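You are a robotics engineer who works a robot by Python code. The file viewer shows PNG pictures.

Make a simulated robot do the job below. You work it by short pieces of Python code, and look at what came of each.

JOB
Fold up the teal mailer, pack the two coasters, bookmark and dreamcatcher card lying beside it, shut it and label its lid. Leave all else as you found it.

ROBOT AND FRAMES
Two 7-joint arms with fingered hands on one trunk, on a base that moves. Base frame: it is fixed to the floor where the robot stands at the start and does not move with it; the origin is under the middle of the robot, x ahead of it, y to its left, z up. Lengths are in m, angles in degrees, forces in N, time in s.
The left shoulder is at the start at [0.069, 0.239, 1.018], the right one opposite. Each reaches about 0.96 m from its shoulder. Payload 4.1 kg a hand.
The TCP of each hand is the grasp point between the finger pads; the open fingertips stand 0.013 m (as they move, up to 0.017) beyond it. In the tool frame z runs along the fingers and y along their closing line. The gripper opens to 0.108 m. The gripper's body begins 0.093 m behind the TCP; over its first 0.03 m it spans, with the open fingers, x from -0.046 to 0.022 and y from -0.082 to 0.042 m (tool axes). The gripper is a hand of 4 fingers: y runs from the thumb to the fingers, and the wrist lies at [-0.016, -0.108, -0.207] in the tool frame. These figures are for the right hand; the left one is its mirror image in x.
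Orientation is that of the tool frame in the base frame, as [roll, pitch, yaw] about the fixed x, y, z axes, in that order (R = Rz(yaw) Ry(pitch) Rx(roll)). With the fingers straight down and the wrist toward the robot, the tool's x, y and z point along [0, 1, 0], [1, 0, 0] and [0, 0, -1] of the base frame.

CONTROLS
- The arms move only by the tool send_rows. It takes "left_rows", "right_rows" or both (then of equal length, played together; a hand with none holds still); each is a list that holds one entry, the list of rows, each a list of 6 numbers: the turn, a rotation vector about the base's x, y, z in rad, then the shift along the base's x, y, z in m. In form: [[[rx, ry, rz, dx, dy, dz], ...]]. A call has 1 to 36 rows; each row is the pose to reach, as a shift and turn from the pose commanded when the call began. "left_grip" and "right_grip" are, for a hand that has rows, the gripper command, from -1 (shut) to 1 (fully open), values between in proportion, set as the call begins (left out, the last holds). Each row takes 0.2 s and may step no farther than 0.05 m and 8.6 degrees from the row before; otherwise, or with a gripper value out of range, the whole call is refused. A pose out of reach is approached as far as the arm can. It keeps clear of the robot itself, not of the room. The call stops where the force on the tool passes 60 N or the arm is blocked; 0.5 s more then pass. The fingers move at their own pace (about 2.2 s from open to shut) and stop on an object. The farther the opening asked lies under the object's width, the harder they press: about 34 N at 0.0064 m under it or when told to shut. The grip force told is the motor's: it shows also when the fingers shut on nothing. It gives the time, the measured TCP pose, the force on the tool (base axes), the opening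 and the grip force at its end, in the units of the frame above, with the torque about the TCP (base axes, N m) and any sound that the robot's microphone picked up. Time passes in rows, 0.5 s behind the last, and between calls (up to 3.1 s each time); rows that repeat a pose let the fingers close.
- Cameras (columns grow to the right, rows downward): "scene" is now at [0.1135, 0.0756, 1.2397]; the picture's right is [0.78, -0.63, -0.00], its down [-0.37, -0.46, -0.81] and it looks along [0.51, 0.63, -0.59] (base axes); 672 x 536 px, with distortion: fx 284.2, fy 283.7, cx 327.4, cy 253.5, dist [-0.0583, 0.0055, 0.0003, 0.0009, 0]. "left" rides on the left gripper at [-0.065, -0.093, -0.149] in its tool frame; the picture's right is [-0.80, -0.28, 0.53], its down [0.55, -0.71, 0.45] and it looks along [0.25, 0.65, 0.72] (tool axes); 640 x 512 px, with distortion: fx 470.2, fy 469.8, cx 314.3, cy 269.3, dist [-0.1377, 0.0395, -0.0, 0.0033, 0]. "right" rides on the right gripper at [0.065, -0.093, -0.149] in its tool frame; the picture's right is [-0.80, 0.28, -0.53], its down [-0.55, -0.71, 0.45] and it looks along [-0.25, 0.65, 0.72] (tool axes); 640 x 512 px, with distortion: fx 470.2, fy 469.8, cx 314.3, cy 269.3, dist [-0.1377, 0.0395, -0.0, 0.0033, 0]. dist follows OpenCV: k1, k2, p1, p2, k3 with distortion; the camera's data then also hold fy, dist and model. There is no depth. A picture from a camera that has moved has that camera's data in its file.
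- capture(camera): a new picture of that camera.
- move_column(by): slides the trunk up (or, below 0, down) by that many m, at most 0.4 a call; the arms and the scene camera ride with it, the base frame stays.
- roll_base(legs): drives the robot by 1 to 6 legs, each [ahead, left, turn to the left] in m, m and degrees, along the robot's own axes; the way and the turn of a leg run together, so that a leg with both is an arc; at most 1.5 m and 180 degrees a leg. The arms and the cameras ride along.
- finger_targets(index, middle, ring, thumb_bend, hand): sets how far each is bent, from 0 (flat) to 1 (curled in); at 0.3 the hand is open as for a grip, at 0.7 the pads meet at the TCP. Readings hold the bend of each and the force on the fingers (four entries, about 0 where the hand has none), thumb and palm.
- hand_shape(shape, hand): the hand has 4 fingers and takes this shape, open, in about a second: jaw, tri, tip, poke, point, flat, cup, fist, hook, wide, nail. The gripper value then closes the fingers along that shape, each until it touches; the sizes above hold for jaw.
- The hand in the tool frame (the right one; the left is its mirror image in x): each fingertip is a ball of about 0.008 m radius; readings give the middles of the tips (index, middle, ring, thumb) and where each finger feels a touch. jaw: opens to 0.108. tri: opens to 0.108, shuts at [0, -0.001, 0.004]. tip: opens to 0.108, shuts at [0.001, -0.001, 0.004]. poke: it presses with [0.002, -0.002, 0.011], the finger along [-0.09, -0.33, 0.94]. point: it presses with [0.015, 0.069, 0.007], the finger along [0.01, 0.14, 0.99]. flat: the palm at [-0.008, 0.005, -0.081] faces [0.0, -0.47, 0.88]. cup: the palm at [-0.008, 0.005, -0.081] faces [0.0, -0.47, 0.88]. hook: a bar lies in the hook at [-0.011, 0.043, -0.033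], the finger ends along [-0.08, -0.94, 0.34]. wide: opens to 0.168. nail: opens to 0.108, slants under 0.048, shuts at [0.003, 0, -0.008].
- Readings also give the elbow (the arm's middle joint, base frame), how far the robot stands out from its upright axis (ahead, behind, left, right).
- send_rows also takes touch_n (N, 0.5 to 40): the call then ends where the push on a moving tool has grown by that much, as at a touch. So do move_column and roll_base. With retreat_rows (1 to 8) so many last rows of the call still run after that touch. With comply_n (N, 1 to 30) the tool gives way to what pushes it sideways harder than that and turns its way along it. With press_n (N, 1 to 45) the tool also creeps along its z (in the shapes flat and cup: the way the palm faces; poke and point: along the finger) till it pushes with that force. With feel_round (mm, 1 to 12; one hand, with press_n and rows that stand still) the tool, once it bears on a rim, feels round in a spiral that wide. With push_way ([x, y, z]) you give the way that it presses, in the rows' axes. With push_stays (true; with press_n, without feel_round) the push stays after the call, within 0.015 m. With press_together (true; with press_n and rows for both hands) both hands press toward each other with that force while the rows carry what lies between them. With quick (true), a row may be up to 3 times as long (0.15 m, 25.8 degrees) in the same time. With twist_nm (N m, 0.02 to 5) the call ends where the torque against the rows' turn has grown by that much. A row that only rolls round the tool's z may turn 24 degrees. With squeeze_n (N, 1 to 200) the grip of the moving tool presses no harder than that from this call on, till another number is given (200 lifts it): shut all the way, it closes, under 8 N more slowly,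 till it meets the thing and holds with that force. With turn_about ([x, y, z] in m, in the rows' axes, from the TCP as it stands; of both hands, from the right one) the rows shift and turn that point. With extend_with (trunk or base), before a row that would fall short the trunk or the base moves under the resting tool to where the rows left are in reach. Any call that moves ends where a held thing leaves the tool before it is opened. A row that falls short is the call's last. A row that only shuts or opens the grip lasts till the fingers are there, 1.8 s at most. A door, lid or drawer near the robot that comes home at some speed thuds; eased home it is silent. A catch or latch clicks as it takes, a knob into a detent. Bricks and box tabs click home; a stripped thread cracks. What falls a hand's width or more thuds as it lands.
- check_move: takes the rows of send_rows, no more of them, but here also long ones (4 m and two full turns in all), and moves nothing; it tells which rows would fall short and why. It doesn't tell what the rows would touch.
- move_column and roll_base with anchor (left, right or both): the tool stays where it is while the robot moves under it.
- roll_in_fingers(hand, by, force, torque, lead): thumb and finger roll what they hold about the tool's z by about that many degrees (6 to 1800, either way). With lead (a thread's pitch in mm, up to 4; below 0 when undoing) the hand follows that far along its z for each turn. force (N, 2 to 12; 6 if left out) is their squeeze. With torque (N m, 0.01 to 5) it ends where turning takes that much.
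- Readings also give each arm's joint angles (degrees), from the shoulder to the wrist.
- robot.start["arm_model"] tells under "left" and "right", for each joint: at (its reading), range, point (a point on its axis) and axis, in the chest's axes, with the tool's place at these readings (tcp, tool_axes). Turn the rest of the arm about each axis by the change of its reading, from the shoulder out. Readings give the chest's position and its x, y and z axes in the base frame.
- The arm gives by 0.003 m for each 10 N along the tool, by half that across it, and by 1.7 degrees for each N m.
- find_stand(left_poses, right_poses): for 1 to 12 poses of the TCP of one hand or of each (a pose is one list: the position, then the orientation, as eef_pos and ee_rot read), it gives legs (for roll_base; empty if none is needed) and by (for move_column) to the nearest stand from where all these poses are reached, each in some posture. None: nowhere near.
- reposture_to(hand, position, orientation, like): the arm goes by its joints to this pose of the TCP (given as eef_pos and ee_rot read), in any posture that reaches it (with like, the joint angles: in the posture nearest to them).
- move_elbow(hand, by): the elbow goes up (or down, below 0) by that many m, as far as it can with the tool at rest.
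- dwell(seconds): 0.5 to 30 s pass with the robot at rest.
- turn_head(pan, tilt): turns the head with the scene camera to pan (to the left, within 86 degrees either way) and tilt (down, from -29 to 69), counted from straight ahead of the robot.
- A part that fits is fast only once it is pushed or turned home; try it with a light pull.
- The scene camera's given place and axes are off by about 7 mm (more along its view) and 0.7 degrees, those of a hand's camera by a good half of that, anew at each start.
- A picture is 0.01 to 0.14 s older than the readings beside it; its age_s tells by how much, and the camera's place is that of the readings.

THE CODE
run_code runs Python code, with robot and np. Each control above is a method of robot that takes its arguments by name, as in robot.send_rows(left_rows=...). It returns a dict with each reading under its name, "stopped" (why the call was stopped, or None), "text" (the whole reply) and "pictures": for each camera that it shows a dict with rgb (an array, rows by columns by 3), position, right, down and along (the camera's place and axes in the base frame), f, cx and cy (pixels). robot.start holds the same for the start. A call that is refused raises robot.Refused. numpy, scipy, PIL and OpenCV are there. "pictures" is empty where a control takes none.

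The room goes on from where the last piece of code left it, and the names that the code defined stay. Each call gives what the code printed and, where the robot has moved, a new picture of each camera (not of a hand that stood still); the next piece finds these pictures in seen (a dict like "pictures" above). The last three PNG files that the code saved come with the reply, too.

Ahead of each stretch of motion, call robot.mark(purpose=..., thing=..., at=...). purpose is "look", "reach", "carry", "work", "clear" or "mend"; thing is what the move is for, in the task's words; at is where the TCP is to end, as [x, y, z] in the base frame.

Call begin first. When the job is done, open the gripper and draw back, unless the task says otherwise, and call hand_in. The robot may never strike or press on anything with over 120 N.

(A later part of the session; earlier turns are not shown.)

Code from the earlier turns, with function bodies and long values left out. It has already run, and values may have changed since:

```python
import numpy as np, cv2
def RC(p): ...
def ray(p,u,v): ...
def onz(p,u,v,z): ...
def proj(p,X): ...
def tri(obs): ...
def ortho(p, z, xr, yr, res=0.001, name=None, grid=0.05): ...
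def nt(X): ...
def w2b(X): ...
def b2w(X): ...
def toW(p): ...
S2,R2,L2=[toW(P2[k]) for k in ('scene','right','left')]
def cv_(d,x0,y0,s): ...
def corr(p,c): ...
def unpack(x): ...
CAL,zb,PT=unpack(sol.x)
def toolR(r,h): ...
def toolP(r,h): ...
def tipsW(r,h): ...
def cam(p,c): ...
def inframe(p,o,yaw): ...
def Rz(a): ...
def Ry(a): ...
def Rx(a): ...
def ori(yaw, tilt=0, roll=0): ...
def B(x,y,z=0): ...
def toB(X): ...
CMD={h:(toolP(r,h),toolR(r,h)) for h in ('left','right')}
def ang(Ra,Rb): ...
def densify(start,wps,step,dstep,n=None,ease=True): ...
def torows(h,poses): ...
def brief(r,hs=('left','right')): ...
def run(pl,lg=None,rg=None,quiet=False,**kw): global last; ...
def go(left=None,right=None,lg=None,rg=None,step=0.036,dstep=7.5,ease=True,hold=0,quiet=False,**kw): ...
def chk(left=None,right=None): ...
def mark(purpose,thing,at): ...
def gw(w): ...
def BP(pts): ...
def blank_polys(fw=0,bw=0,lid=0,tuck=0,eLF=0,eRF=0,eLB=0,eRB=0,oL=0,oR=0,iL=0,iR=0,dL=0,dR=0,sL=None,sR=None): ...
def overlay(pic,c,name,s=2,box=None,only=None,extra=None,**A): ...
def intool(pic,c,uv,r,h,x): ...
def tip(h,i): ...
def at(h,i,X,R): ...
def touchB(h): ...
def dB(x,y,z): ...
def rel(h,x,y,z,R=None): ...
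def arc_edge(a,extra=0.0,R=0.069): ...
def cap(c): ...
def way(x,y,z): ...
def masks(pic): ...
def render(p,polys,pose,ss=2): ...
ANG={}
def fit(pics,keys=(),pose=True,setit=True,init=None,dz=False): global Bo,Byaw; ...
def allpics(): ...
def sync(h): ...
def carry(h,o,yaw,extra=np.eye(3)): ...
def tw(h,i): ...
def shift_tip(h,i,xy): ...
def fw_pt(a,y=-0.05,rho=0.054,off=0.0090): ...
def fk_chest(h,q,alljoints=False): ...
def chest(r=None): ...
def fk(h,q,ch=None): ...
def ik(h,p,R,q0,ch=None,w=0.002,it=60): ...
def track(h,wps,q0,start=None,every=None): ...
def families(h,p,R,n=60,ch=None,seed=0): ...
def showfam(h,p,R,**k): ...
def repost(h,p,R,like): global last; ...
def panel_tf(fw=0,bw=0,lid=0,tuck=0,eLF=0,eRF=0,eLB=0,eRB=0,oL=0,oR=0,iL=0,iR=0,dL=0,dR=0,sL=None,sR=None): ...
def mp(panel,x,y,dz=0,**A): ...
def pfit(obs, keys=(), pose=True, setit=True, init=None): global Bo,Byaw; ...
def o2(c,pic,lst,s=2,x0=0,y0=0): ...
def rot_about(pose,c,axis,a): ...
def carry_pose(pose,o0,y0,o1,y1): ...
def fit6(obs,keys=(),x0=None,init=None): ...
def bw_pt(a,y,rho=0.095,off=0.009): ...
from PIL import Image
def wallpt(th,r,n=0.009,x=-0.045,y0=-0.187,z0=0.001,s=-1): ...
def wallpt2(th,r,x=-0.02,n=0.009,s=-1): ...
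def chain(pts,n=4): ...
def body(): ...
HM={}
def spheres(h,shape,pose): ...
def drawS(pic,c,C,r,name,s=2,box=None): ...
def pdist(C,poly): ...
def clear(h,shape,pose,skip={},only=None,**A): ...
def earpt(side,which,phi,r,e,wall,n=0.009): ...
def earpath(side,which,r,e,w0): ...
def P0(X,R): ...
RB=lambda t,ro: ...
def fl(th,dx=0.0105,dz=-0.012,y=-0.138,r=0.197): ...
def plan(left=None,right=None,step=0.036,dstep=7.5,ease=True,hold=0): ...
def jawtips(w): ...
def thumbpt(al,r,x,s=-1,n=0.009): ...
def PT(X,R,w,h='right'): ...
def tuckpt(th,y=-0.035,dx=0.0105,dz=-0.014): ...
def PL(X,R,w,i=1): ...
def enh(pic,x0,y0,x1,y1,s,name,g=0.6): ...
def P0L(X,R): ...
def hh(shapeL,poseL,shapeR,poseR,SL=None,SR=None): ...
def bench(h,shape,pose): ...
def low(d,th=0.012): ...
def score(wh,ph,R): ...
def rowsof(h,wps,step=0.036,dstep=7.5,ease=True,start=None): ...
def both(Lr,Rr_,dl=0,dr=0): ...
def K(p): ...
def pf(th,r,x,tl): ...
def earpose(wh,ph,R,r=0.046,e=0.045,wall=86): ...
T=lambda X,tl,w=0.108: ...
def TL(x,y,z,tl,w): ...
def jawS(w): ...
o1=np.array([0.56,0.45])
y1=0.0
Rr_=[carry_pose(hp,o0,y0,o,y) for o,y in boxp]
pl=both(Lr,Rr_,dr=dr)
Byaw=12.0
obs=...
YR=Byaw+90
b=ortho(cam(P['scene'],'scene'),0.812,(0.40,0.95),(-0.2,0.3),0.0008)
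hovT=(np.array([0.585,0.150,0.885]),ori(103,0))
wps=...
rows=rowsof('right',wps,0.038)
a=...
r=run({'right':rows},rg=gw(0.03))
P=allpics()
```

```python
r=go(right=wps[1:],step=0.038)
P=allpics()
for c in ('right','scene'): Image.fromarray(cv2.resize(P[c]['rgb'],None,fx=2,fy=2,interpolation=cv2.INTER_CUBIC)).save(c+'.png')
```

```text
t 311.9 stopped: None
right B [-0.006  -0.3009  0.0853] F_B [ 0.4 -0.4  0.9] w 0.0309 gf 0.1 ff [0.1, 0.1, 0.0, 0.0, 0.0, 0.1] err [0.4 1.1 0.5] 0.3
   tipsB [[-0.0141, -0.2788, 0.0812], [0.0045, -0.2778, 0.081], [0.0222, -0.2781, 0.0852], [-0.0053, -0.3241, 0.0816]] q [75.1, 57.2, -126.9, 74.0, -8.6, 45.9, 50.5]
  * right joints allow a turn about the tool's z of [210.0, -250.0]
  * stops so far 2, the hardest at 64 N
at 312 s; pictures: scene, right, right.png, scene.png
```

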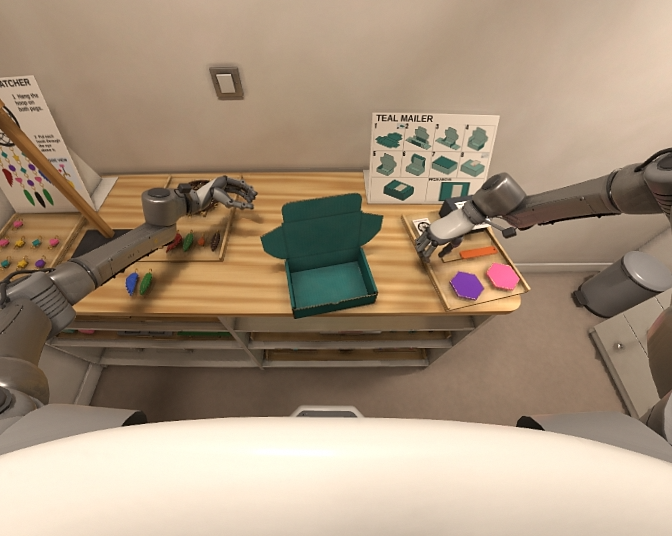

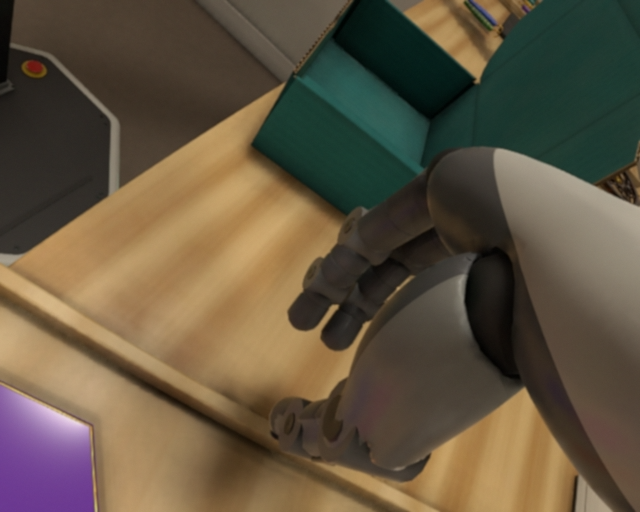

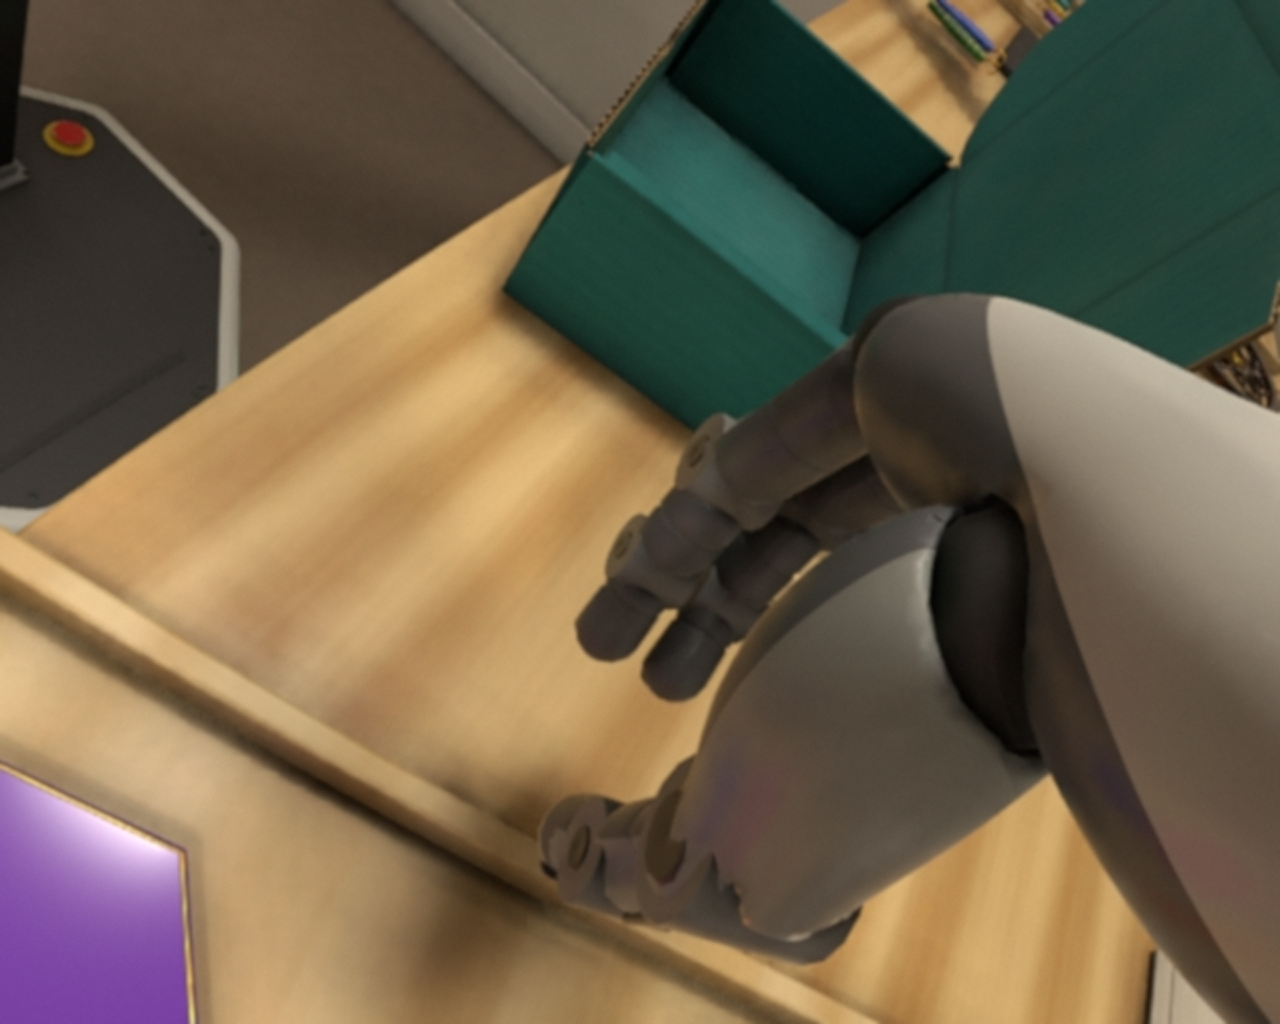

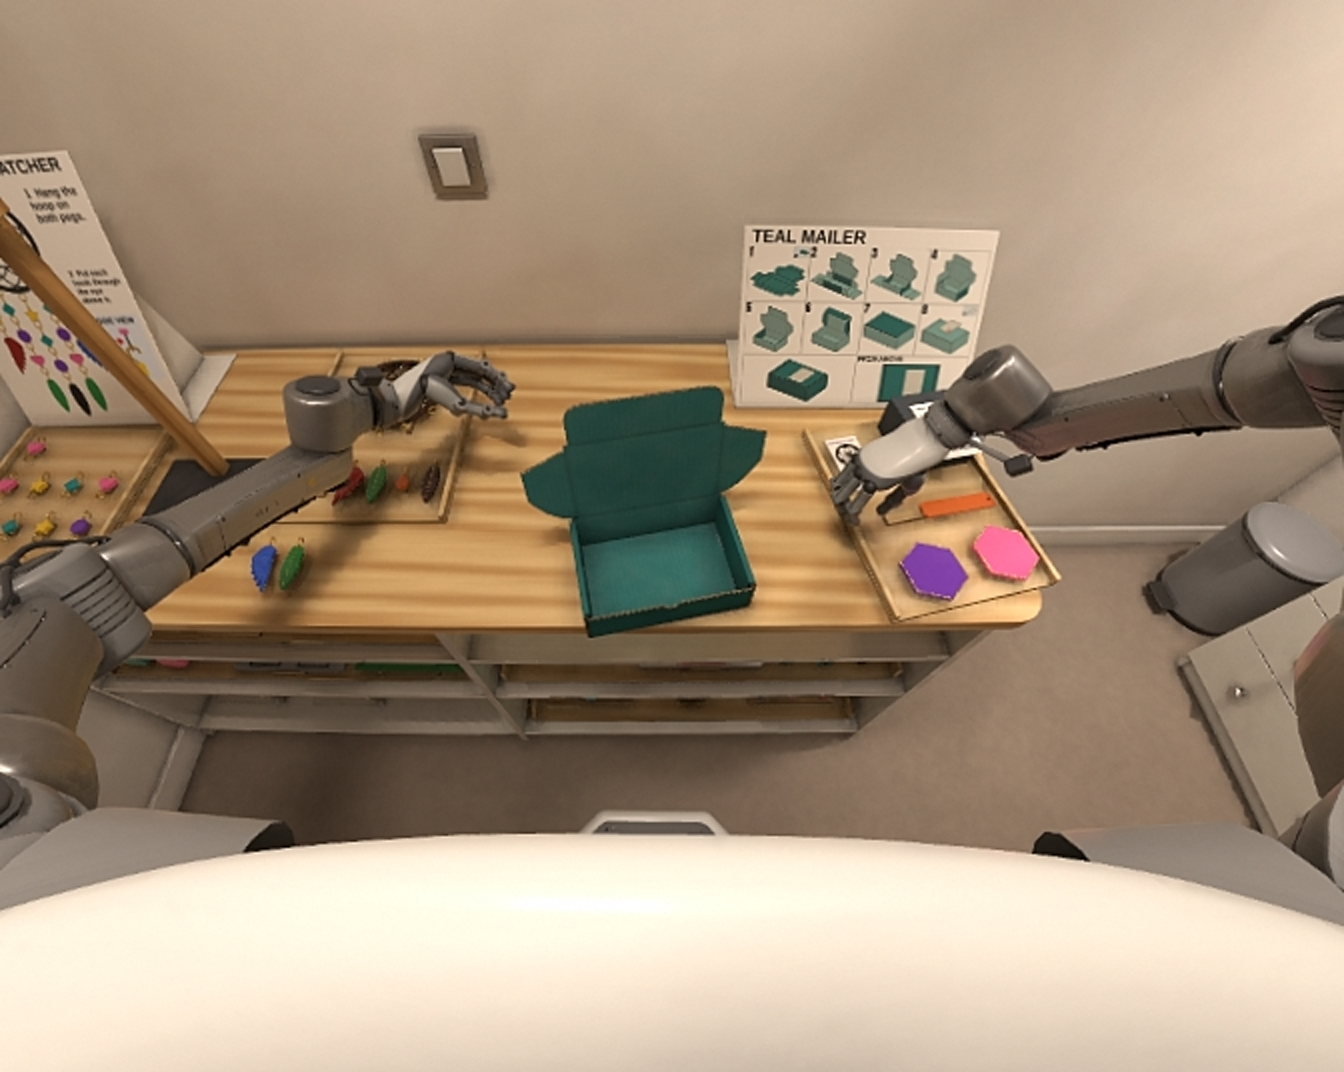

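```python
enh(P['right'],0,240,300,512,4,'a.png',0.8)
enh(P['scene'],390,200,540,320,8,'b.png',0.9)
```

```text
at 312 s; pictures: a.png, b.png
```

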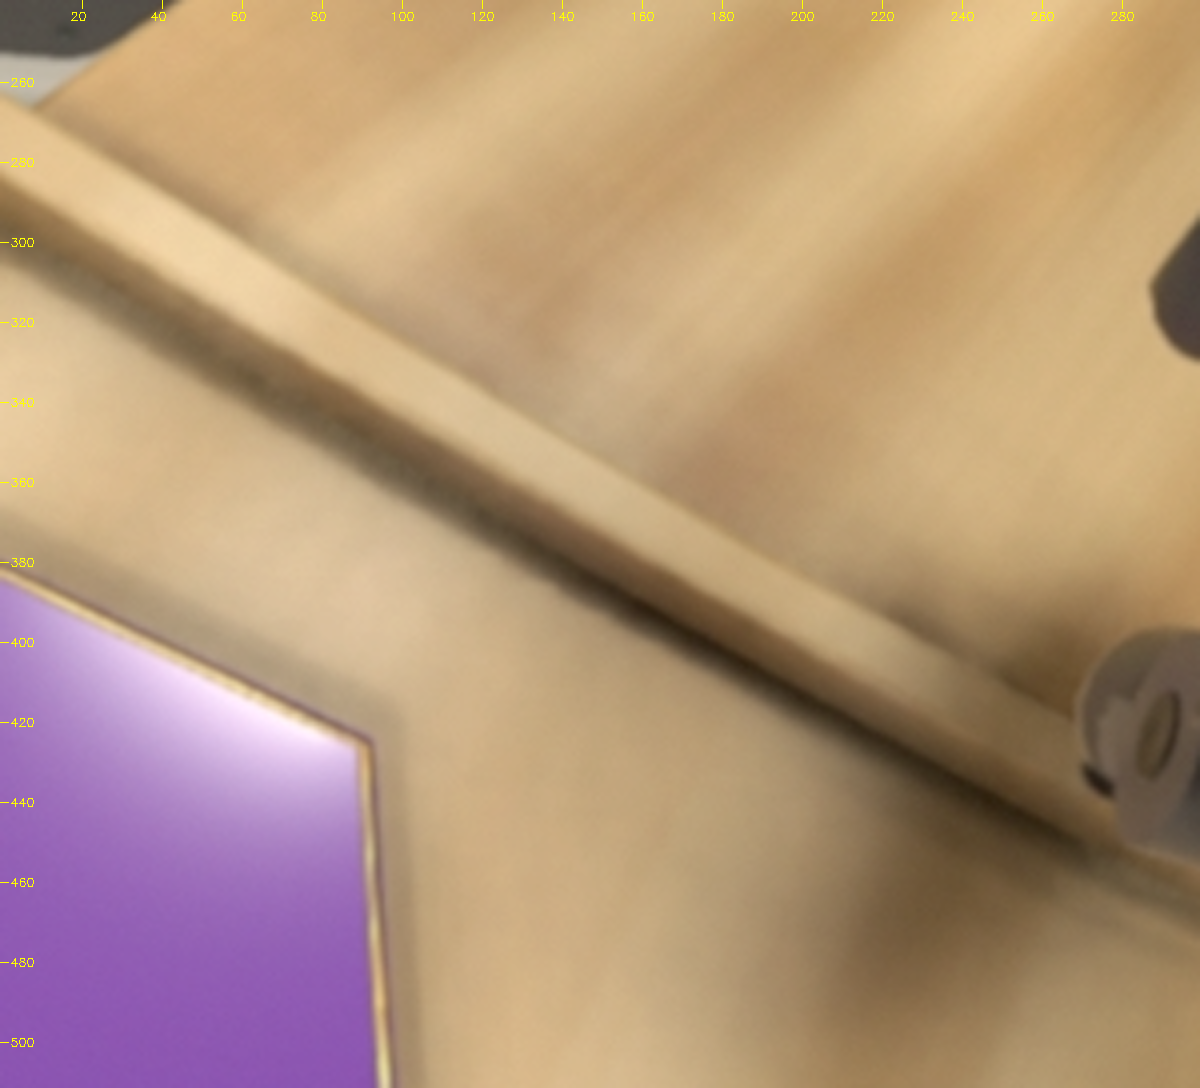

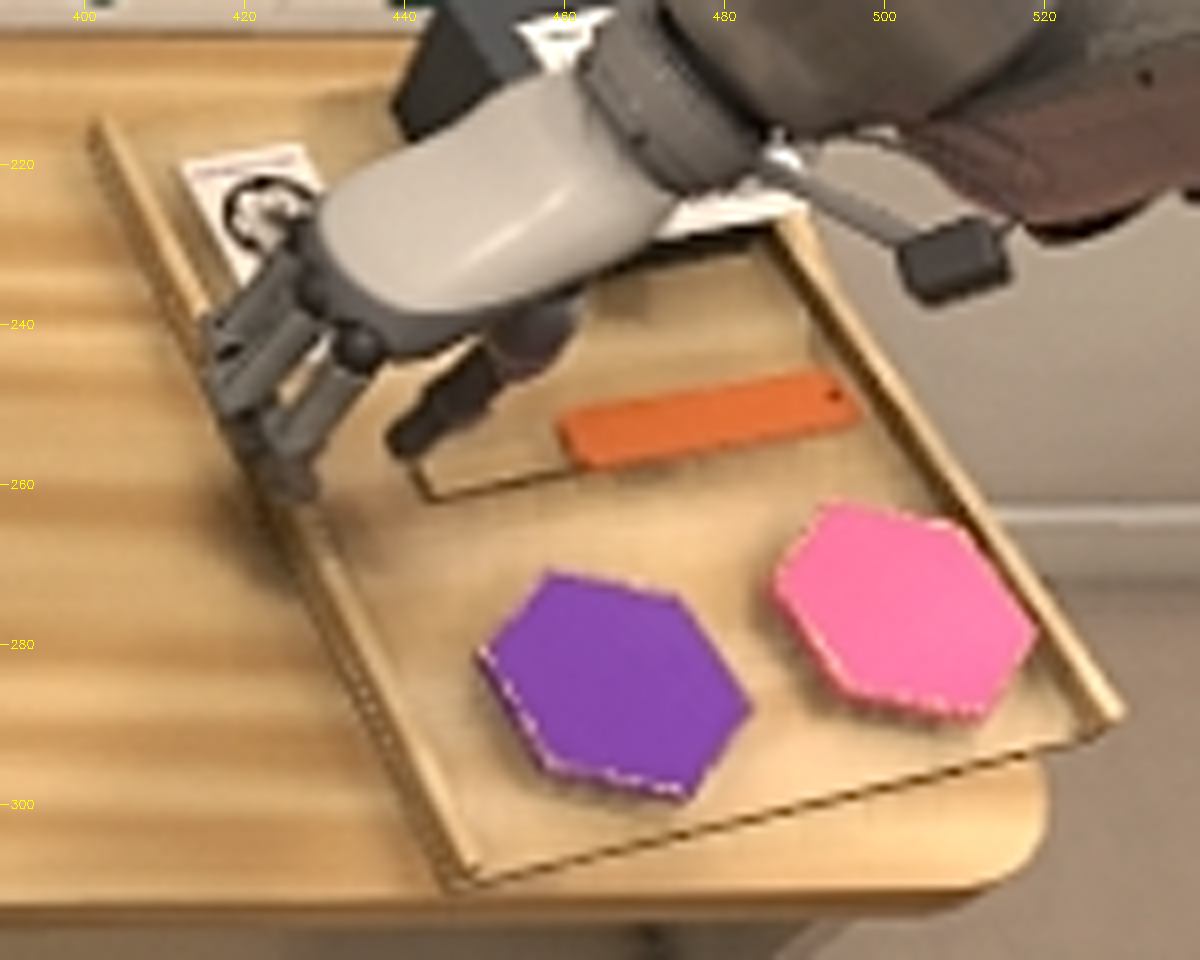

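```python
cs=cam(P['scene'],'scene');cr=cam(P['right'],'right')
def px(x0,y0,s,u,v): return (x0+u/s-.5,y0+v/s-.5)
for z in (0.812,0.816,0.820,0.824):
    o=[onz(cr,*px(0,240,4,u,v),z)[:2].round(4) for u,v in [(0,95),(1050,710),(0,172),(1000,765)]]
    s=[onz(cs,*px(390,200,8,u,v),z)[:2].round(4) for u,v in [(470,866),(100,118),(325,560)]]
    f=lambda a,b,x:(a[1]+(b[1]-a[1])*(x-a[0])/(b[0]-a[0])).round(4)
    print(z,'right outer/inner y@0.585',f(o[0],o[1],.585),f(o[2],o[3],.585),'scene mid',f(s[0],s[1],.585),'yaw',np.degrees(np.arctan2(*(o[1]-o[0])[::-1])).round(1),np.degrees(np.arctan2(*(s[1]-s[0])[::-1])).round(1),s[0],s[1])
print('inner bottom',[onz(cr,*px(0,240,4,u,v),0.804)[:2].round(4) for u,v in [(0,225),(700,640),(1000,810)]])
print('purple corner',tri([(cr,*px(0,240,4,372,738)),(cs,*px(390,200,8,548,568))]))
```

```text
0.812 right outer/inner y@0.585 0.1524 0.1424 scene mid 0.1447 yaw 13.1 13.1 [0.4579 0.1152] [0.8075 0.1964]
0.816 right outer/inner y@0.585 0.1507 0.1409 scene mid 0.147 yaw 13.1 13.1 [0.4561 0.117 ] [0.8038 0.1978]
0.82 right outer/inner y@0.585 0.1489 0.1393 scene mid 0.1493 yaw 13.1 13.1 [0.4543 0.1189] [0.8001 0.1992]
0.824 right outer/inner y@0.585 0.1473 0.1378 scene mid 0.1515 yaw 13.1 13.1 [0.4525 0.1208] [0.7964 0.2006]
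inner bottom [array([0.462 , 0.1129]), array([0.5574, 0.1343]), array([0.6023, 0.1437])]
purple corner (array([0.5401, 0.0865, 0.8711]), array([0.0044, 0.0044]))
at 312 s; pictures: none, as the robot has not moved
```

```python
g=np.array([0.585,0.146,0.8155]); Rt=ori(103,0)
mark('mend','goods tray (set it back)',g)
r=go(right=[(g+[0,0,0.012],Rt)],step=0.025,quiet=True)
r=go(right=[(g,Rt)],step=0.004,touch_n=3,quiet=True); print(r['stopped'],toolP(r,'right'),r['right_finger forces'],r['right_contact_force'])
r=go(right=[(np.r_[g[:2],max(g[2],CMD['right'][0][2])],Rt)],rg=-1,hold=3,squeeze_n=18,quiet=True)
def briefW(r,h):
    print('t',r['time'],'stopped:',r['stopped'],'| heard',r.get('heard'))
    print(h,'W',toolP(r,h).round(4),'F',b2w(r[h+'_contact_force']).round(1),'w',r[h+'_gripper_width'],'gf',r[h+'_gripper_force'],'ff',r[h+'_finger forces'],'err',((toolP(r,h)-CMD[h][0])*1000).round(1),round(ang(CMD[h][1],toolR(r,h)),1),'q',r[h+'_joint angles'])
    print('  tips',tipsW(r,h).round(4).tolist()); print('  touch',[None if t is None else (toolP(r,h)+toolR(r,h)@np.array(t)).round(4).tolist() for t in (r.get(h+'_touch') or [])])
briefW(r,'right')
```

```text
stopped in row 4 (right hand): the force on the tool changed by as much as was asked; the commanded pose now lies on the row's line, as far along as the tool got [0.5854 0.1467 0.821 ] [0.0, 0.1, 0.0, 0.1, 0.6, 0.0] [0.0, -0.1, 0.2]
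t 315.7 stopped: None | heard None
right W [0.5827 0.1462 0.8226] F [-0.3  1.3  3.2] w 0.0002 gf 10.0 ff [1.5, 1.8, 1.4, 0.0, 4.9, 0.0] err [-2.3  0.2  1.7] 0.3 q [67.6, 51.8, -124.9, 64.6, -6.7, 47.1, 46.0]
  tips [[0.5726, 0.1512, 0.8177], [0.5903, 0.1562, 0.8176], [0.6081, 0.1604, 0.8211], [0.5868, 0.1326, 0.8168]]
  touch [[0.5738, 0.146, 0.8182], [0.5919, 0.1507, 0.818], [0.6092, 0.154, 0.8214], [0.5837, 0.1366, 0.8153]]
at 316 s; pictures: scene, right
```

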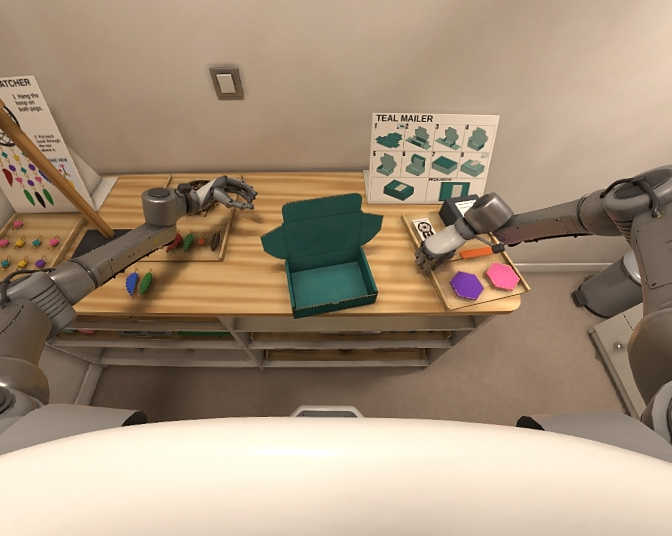

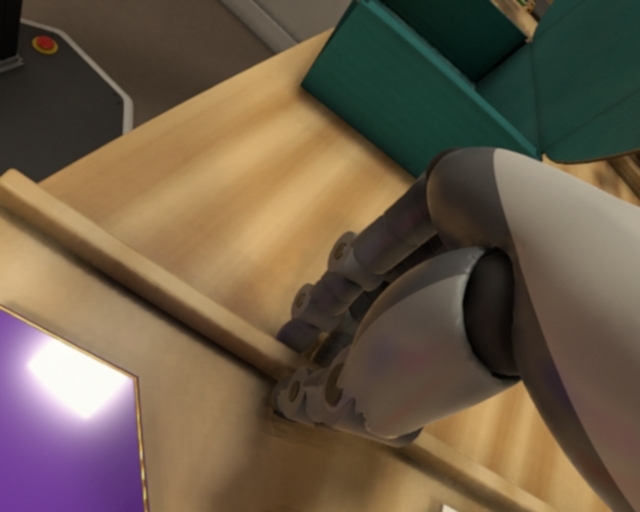

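```python
tg=(CMD['right'][0]+[0.021,0.045,0.001],ori(103-8.4,0))
mark('mend','goods tray (set it back)',tg[0])
r=go(right=[tg],step=0.008,quiet=True); briefW(r,'right')
P=allpics()
a=ortho(corr(S2,CAL['scene']),0.812,(0.40,0.95),(-0.2,0.3),0.0008)
b=ortho(cam(P['scene'],'scene'),0.812,(0.40,0.95),(-0.2,0.3),0.0008)
Image.fromarray(np.hstack([a,b])).save('a.png')
```

```text
t 317.8 stopped: None | heard None
right W [0.6056 0.184  0.8221] F [  0.6 -11.3   2.7] w 0.0002 gf 17.5 ff [5.6, 3.0, 2.4, 0.0, 25.5, 0.0] err [-0.4 -7.   0.2] 0.4 q [68.2, 49.3, -123.5, 66.2, -4.2, 40.3, 53.5]
  tips [[0.5967, 0.1892, 0.8182], [0.6146, 0.1923, 0.8184], [0.6334, 0.1933, 0.8216], [0.6067, 0.1706, 0.8179]]
  touch [[0.5995, 0.1834, 0.818], [0.6156, 0.186, 0.8182], [0.6341, 0.1873, 0.8227], [0.6054, 0.1739, 0.8161]]
at 318 s; pictures: scene, right, a.png
```

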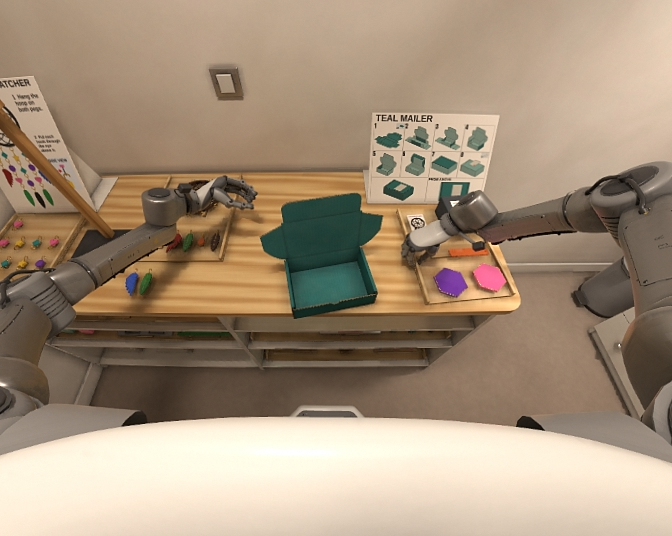

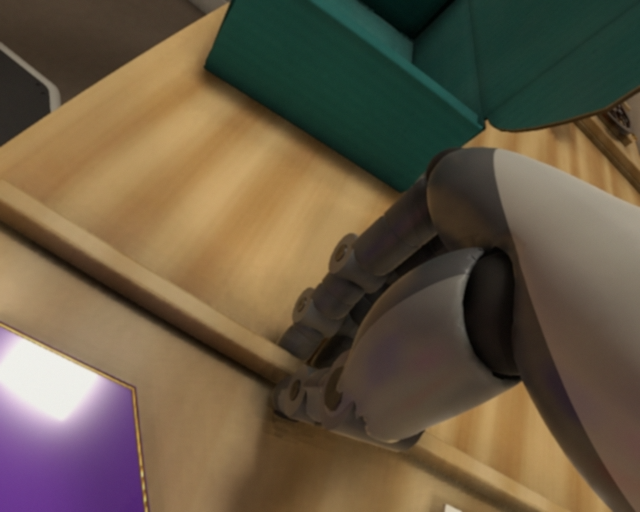

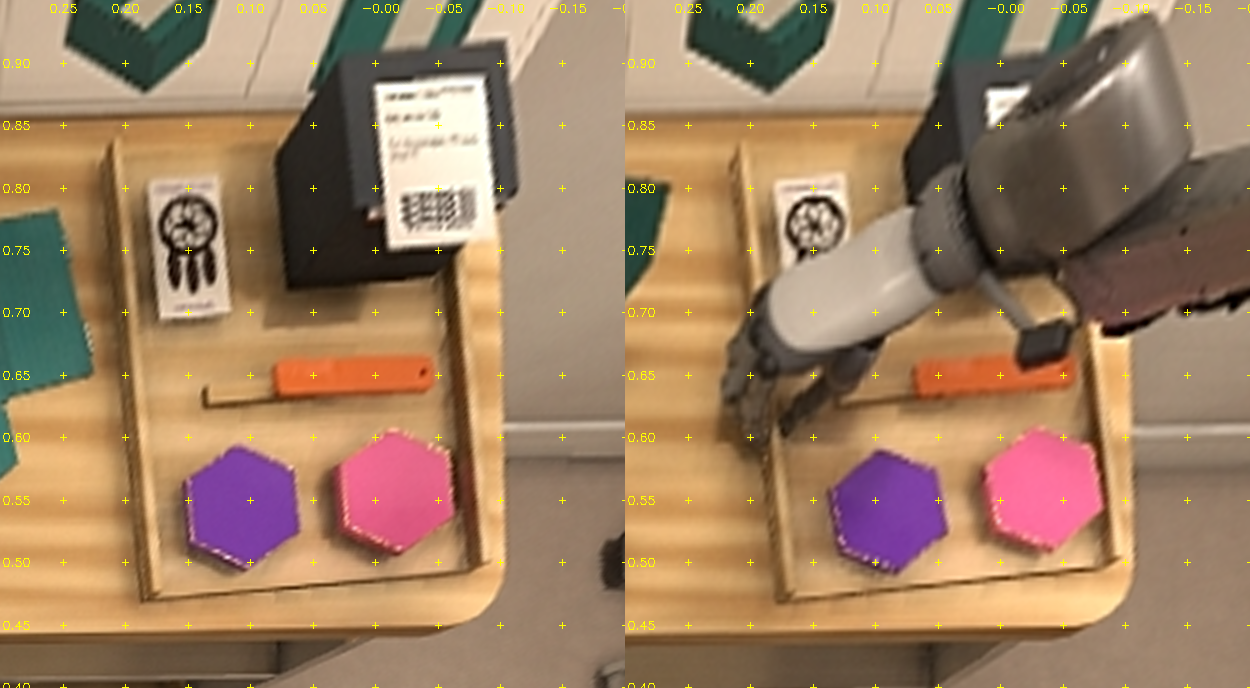

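```python
enh(P['scene'],390,200,540,320,8,'b.png',0.9)
enh(P['right'],0,280,200,512,4,'a.png',0.9)
```

```text
at 318 s; pictures: b.png, a.png
```

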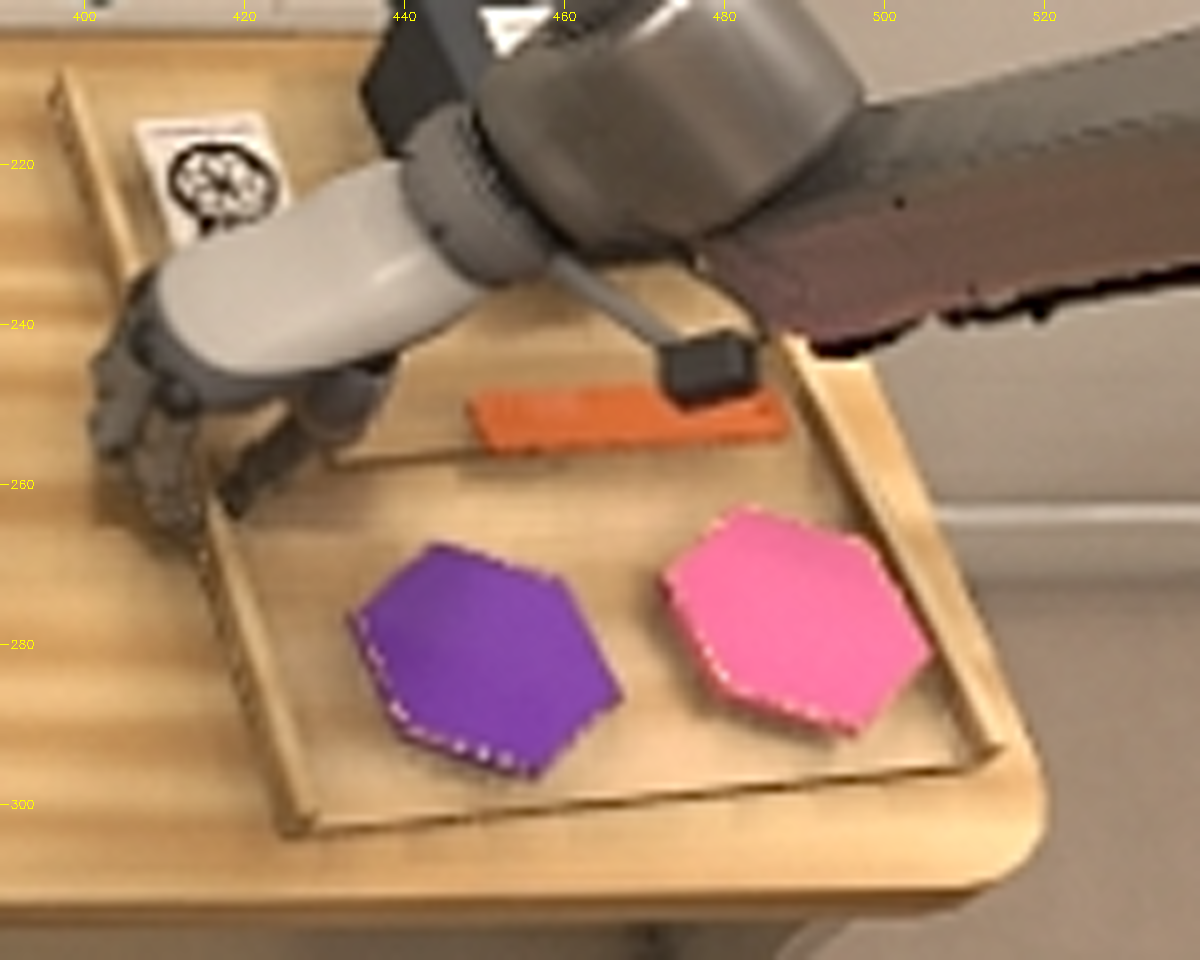

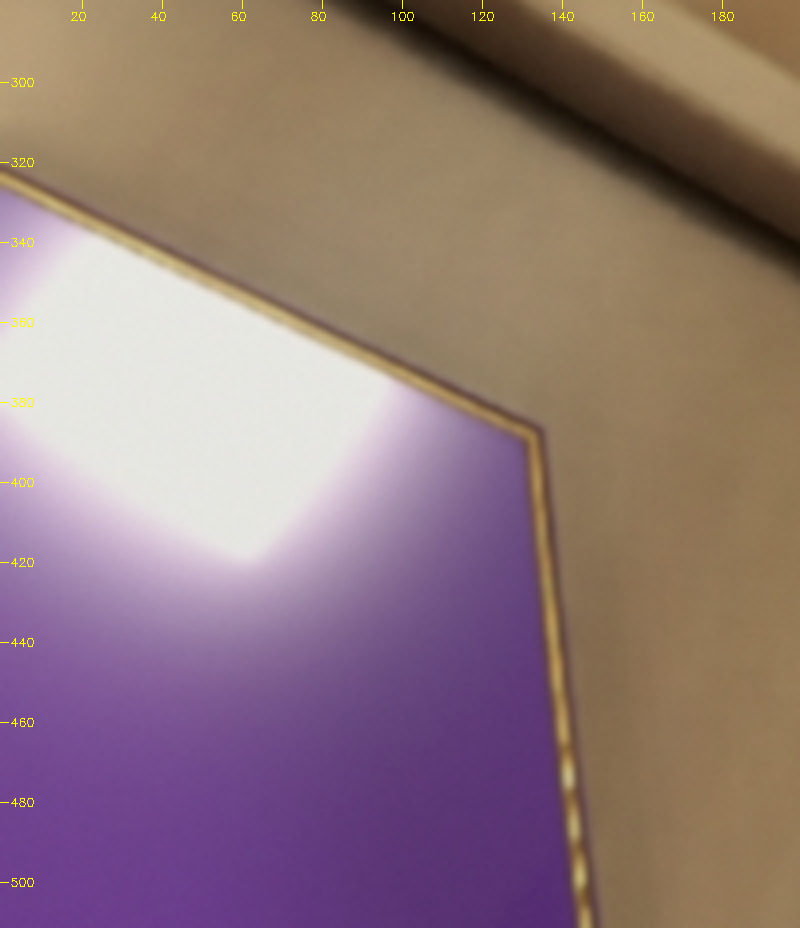

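```python
cs=cam(P['scene'],'scene');cr_old=cr;cr=cam(P['right'],'right')
print('corner',tri([(cr,*px(0,280,4,541,428)),(cs,*px(390,200,8,355,614))]))
def hexfit(pts):
    pts=np.array(pts)[:,:2]; c=pts.mean(0); d=pts-c; a=np.degrees(np.arctan2(d[:,1],d[:,0])); r=np.linalg.norm(d,axis=1)
    a0=np.degrees(np.angle(np.exp(6j*np.radians(a)).sum()))/6
    return c.round(4),round(float(r.mean()),4),round(float(a0),1),r.round(4)
pu=[(355,614),(435,541),(560,577),(623,697),(538,768),(408,731)]; pk=[(665,578),(740,504),(866,538),(934,657),(853,730),(726,694)]
for z in (0.815,0.82,0.825):
    print(z,'purple',hexfit([onz(cs,*px(390,200,8,*p),z) for p in pu]),'pink',hexfit([onz(cs,*px(390,200,8,*p),z) for p in pk]))
    print('   right cam',[onz(cr,*px(0,280,4,*p),z)[:2].round(4) for p in [(541,428),(0,168),(596,925)]])
# height from the two right-camera views of the corner relative to the rim
for z in (0.812,0.816,0.82,0.824): print(z,onz(cr_old,*px(0,240,4,372,738),z)[:2].round(4))
print('rim now',[onz(cr,u,v,0.822)[:2].round(4) for u,v in [(0,178),(280,343),(0,203),(270,365)]])
```

```text
corner (array([0.5537, 0.138 , 0.8198]), array([0.0006, 0.0006]))
0.815 purple (array([0.541 , 0.0904]), 0.0488, 10.4, array([0.0486, 0.0492, 0.0488, 0.05  , 0.0476, 0.0487])) pink (array([ 0.558 , -0.0329]), 0.0501, 9.9, array([0.0492, 0.0501, 0.0515, 0.0504, 0.0487, 0.0505]))
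   right cam [array([0.5534, 0.1392]), array([0.5062, 0.1311]), array([0.5788, 0.1085])]
0.82 purple (array([0.5382, 0.0929]), 0.0485, 10.4, array([0.0482, 0.0489, 0.0485, 0.0497, 0.0473, 0.0483])) pink (array([ 0.5551, -0.0296]), 0.0497, 9.9, array([0.0489, 0.0498, 0.0512, 0.0501, 0.0484, 0.0501]))
   right cam [array([0.5532, 0.1375]), array([0.5075, 0.1297]), array([0.5778, 0.1078])]
0.825 purple (array([0.5354, 0.0954]), 0.0482, 10.4, array([0.0479, 0.0485, 0.0482, 0.0493, 0.047 , 0.048 ])) pink (array([ 0.5521, -0.0262]), 0.0494, 9.9, array([0.0485, 0.0494, 0.0508, 0.0497, 0.048 , 0.0498]))
   right cam [array([0.553 , 0.1358]), array([0.5087, 0.1282]), array([0.5768, 0.107 ])]
0.812 [0.5359 0.0973]
0.816 [0.536  0.0964]
0.82 [0.536  0.0954]
0.824 [0.5361 0.0945]
rim now [array([0.4722, 0.1685]), array([0.5897, 0.1832]), array([0.4793, 0.1609]), array([0.5902, 0.1726])]
at 318 s; pictures: none, as the robot has not moved
```

```python
sync('right')
gp=np.array([0.5335,0.0907,0.822]); Rp=ori(100,0)
p0=(np.array([0.6056,0.1835,0.824]),CMD['right'][1])
mark('reach','purple coaster',gp)
rows=[p0]+rowsof('right',[(p0[0]+[-0.002,-0.003,0.026],p0[1]),(gp+[0.01,0.012,0.036],Rp),(gp+[0,0,0.018],Rp,0.02)],0.03,start=p0)
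r=run({'right':rows+[rows[-1]]*1},rg=gw(0.1),quiet=True); briefW(r,'right')
P=allpics()
cr=cam(P['right'],'right')
def hexpts(c,R_,a0,z): return np.array([[c[0]+R_*np.cos(np.radians(a0+60*k)),c[1]+R_*np.sin(np.radians(a0+60*k)),z] for k in range(6)])
def showpts(pic,c,pts,name,s=2,closed=True,box=None):
    p=cam(pic,c); x0,y0,x1,y1=box or (0,0,pic['rgb'].shape[1],pic['rgb'].shape[0])
    im=cv2.resize(np.ascontiguousarray(pic['rgb'][y0:y1,x0:x1]),None,fx=s,fy=s,interpolation=cv2.INTER_CUBIC)
    for pl_ in pts:
        pl_=np.array(pl_); seg=np.concatenate([a+np.outer(np.linspace(0,1,8),b-a) for a,b in zip(pl_,np.roll(pl_,-1,0))])
        cc=(seg-p['position'])@RC(p).T; ok=(cc[:,2]>0.02)&(np.hypot(cc[:,0],cc[:,1])<1.5*cc[:,2])
        if ok.sum()>1: cv2.polylines(im,[np.round((proj(p,seg[ok])-[x0,y0]+.5)*s*8).astype(np.int32)],False,(0,255,0),1,cv2.LINE_AA,3)
    Image.fromarray(im).save(name)
showpts(P['right'],'right',[hexpts((0.5365,0.0912),0.05,10,0.82),hexpts((0.5535,-0.031),0.05,10,0.82)],'right.png')
```

```text
t 320.1 stopped: None | heard None
right W [0.533  0.0953 0.8411] F [0.8 1.  0.2] w 0.1017 gf 0.1 ff [0.0, 0.1, 0.1, 0.1, 0.0, 0.0] err [-0.5  4.6  1.1] 0.5 q [65.9, 63.2, -122.9, 76.0, -10.1, 43.0, 44.8]
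  tips [[0.5144, 0.1494, 0.8379], [0.5334, 0.1529, 0.8372], [0.5513, 0.1573, 0.841], [0.5495, 0.0406, 0.8379]]
  touch []
at 320 s; pictures: scene, right, right.png
```

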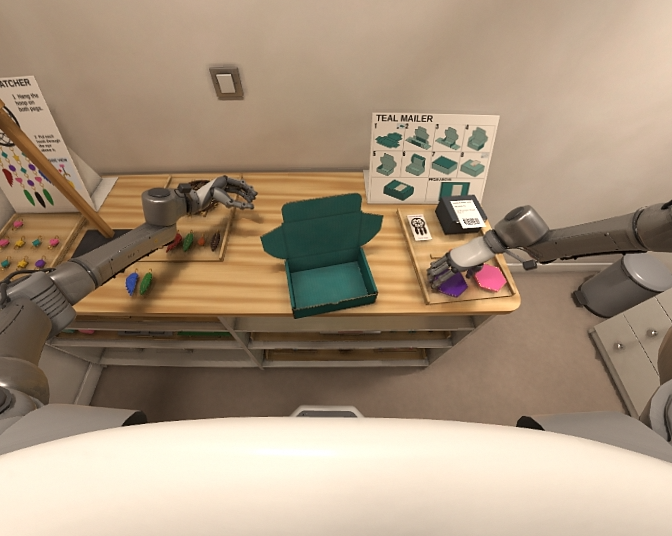

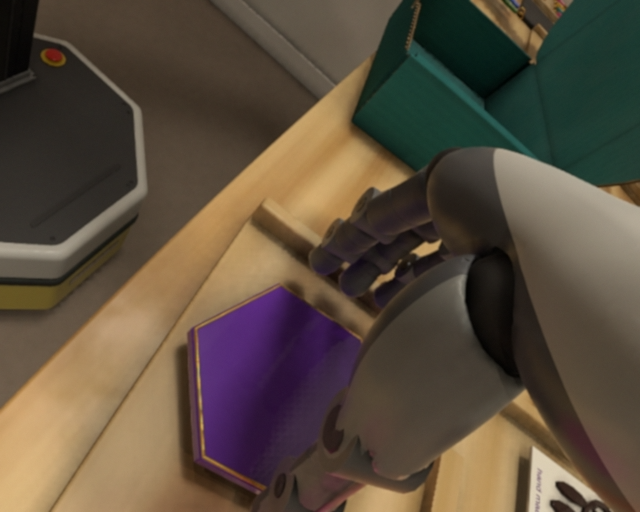

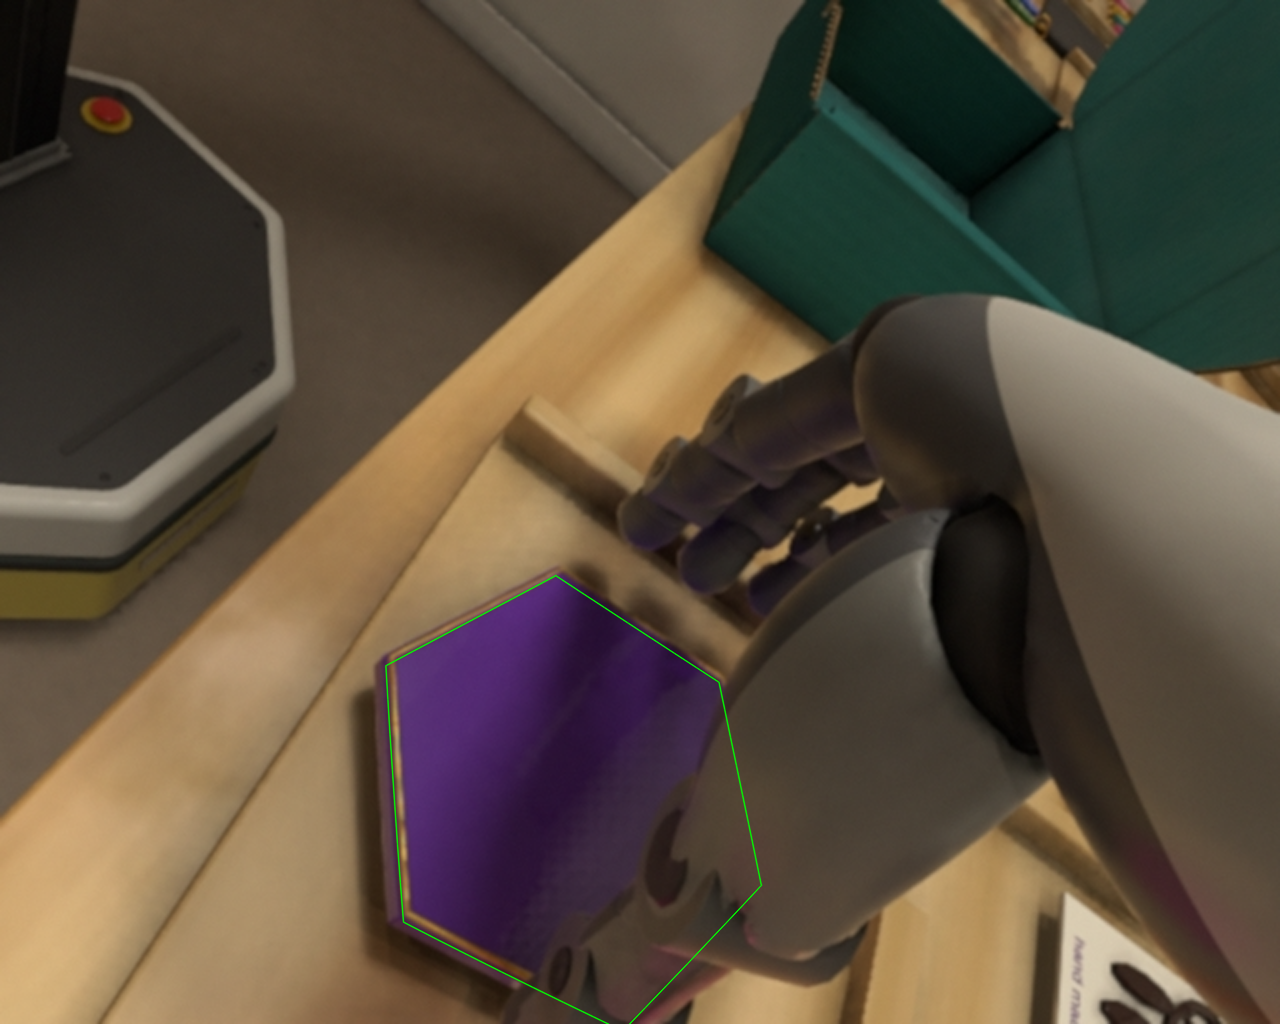

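```python
sync('right')
r=go(right=[(gp+[0,0.0005,0.0005],Rp)],step=0.009,quiet=True); briefW(r,'right')
r=go(right=[CMD['right']],rg=gw(0.07),squeeze_n=12,hold=1,quiet=True); briefW(r,'right')
```

```text
t 321.3 stopped: None | heard None
right W [0.5332 0.0916 0.8239] F [0.8 0.9 0.4] w 0.1019 gf 0.0 ff [0.0, 0.1, 0.1, 0.0, 0.0, 0.0] err [-0.3  0.4  1.4] 0.4 q [63.8, 61.2, -122.4, 72.4, -9.1, 44.4, 43.7]
  tips [[0.5143, 0.1457, 0.8209], [0.5332, 0.1493, 0.82], [0.5512, 0.1537, 0.8236], [0.5498, 0.037, 0.8205]]
  touch []
t 322.8 stopped: None | heard None
right W [0.5333 0.0917 0.8236] F [ 0.7 -0.5 -0.2] w 0.0836 gf 11.7 ff [6.2, 2.6, 1.3, 0.0, 10.0, 0.1] err [-0.2  0.5  1.1] 0.4 q [63.8, 61.2, -122.4, 72.4, -9.1, 44.3, 43.7]
  tips [[0.5164, 0.1366, 0.8197], [0.5347, 0.1409, 0.8195], [0.5522, 0.1431, 0.8243], [0.5482, 0.0428, 0.8199]]
  touch [[0.5172, 0.1314, 0.8211], [0.5354, 0.1349, 0.8195], [0.5531, 0.1378, 0.8232], [0.5464, 0.0488, 0.8227]]
at 323 s; pictures: scene, right
```

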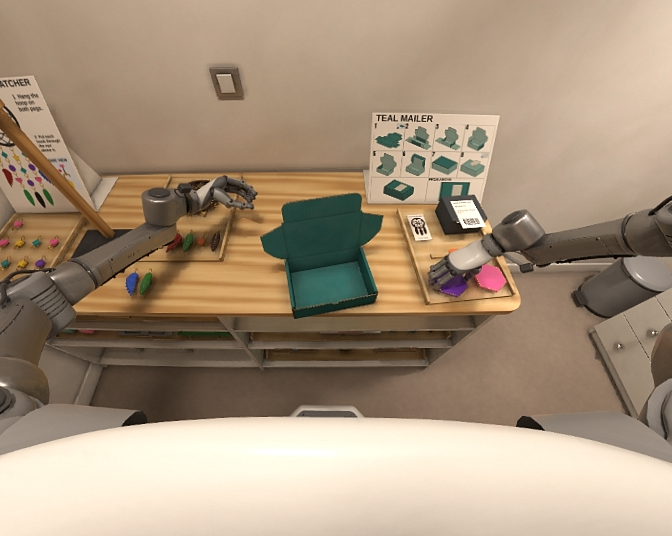

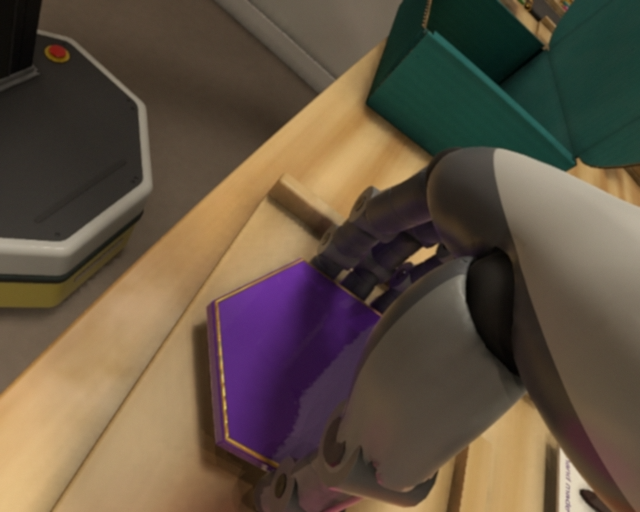

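```python
P=allpics()
obs=o2('right',P['right'],[('base',(-.0745,-.113,-.001),(367*2,101*2))])
obs+=o2('scene',P['scene'],[('base',(-.0745,.113),(295*2,318*2)),('base',(-.0745,-.113),(376*2,301.5*2))])
pfit(obs,setit=False)
Rb=ori(YR,0); pz=B(0.005,0.0,0.0165)
wps=[(CMD['right'][0]+[0,0,0.035],Rp,0.022),(np.array([0.528,0.15,0.905]),Rp),(B(0.0,-0.06,0.108),Rb),(B(0.004,-0.002,0.085),Rb,0.03),(pz+[0,0,0.02],Rb,0.028),(pz,Rb,0.009)]
HM['j']=jawS(0.086); rows=rowsof('right',wps,0.04)
for i,a in enumerate(rows):
    d=low(clear('right','j',a),0.015)
    if d: print(i,toB(a[0]).round(3),d)
mark('carry','purple coaster',pz)
r=run({'right':rows}); print(touchB('right'))
```

```text
pfit [ 0.5266  0.4453 12.1447] {} res [-1.4 -0.5 -0.9 -1.  -0.2 -0.4  2.   2.3  0.5]
14 [0.005 0.    0.026] {'base': (0.0095, 0)}
15 [0.005 0.    0.018] {'base': (0.0009, 0)}
16 [0.005 0.    0.016] {'base': (-0.0004, 0)}
t 327.4 stopped: None
right B [0.006  0.0009 0.0173] F_B [ 0.5 -0.3 -0.7] w 0.0847 gf 11.8 ff [5.8, 2.6, 1.6, 0.0, 10.1, 0.1] err [0.8 1.1 0.8] 0.4
   tipsB [[-0.0028, 0.048, 0.0132], [0.016, 0.0491, 0.013], [0.0328, 0.0489, 0.016], [0.0119, -0.0487, 0.0136]] q [74.9, 29.1, -124.2, 79.0, -10.0, 19.5, 70.1]
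  * right_touch [[0.0084, 0.0421, 0.0036], [-0.0096, 0.0419, 0.0036], [-0.0267, 0.0412, 0.0001], [-0.0065, -0.0449, 0.0004]]
  * right joints allow a turn about the tool's z of [190.0, -280.0]
  * stops so far 2, the hardest at 64 N
[[-0.0024, 0.043, 0.0138], [0.0156, 0.0428, 0.0137], [0.0327, 0.0421, 0.0171], [0.0125, -0.044, 0.0168]]
at 327 s; pictures: scene, right
```

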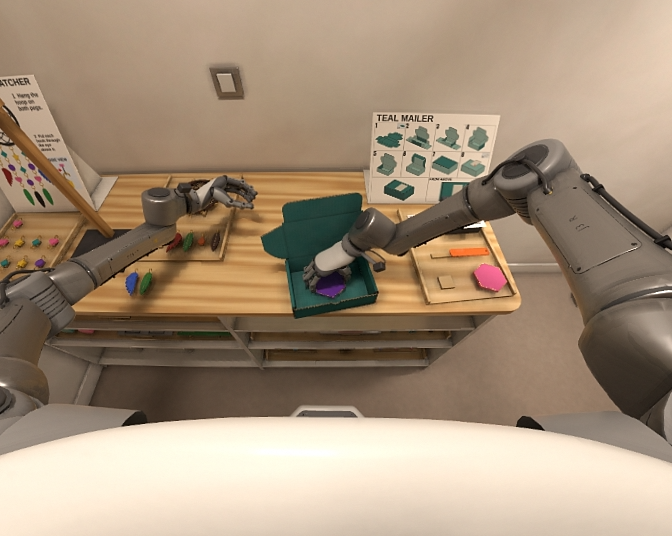

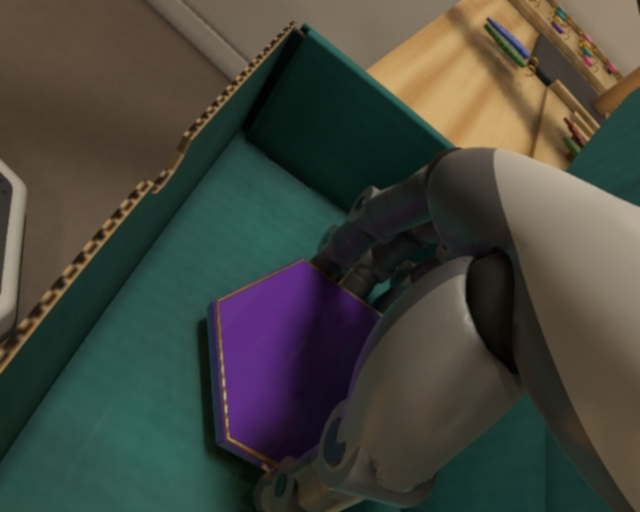

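```python
P=allpics()
ortho(cam(P['scene'],'scene'),0.822,(0.44,0.88),(-0.14,0.24),0.0004,'a.png',grid=0.02)
enh(P['left'],540,340,640,480,7,'b.png',0.9)
```

```text
at 327 s; pictures: a.png, b.png
```

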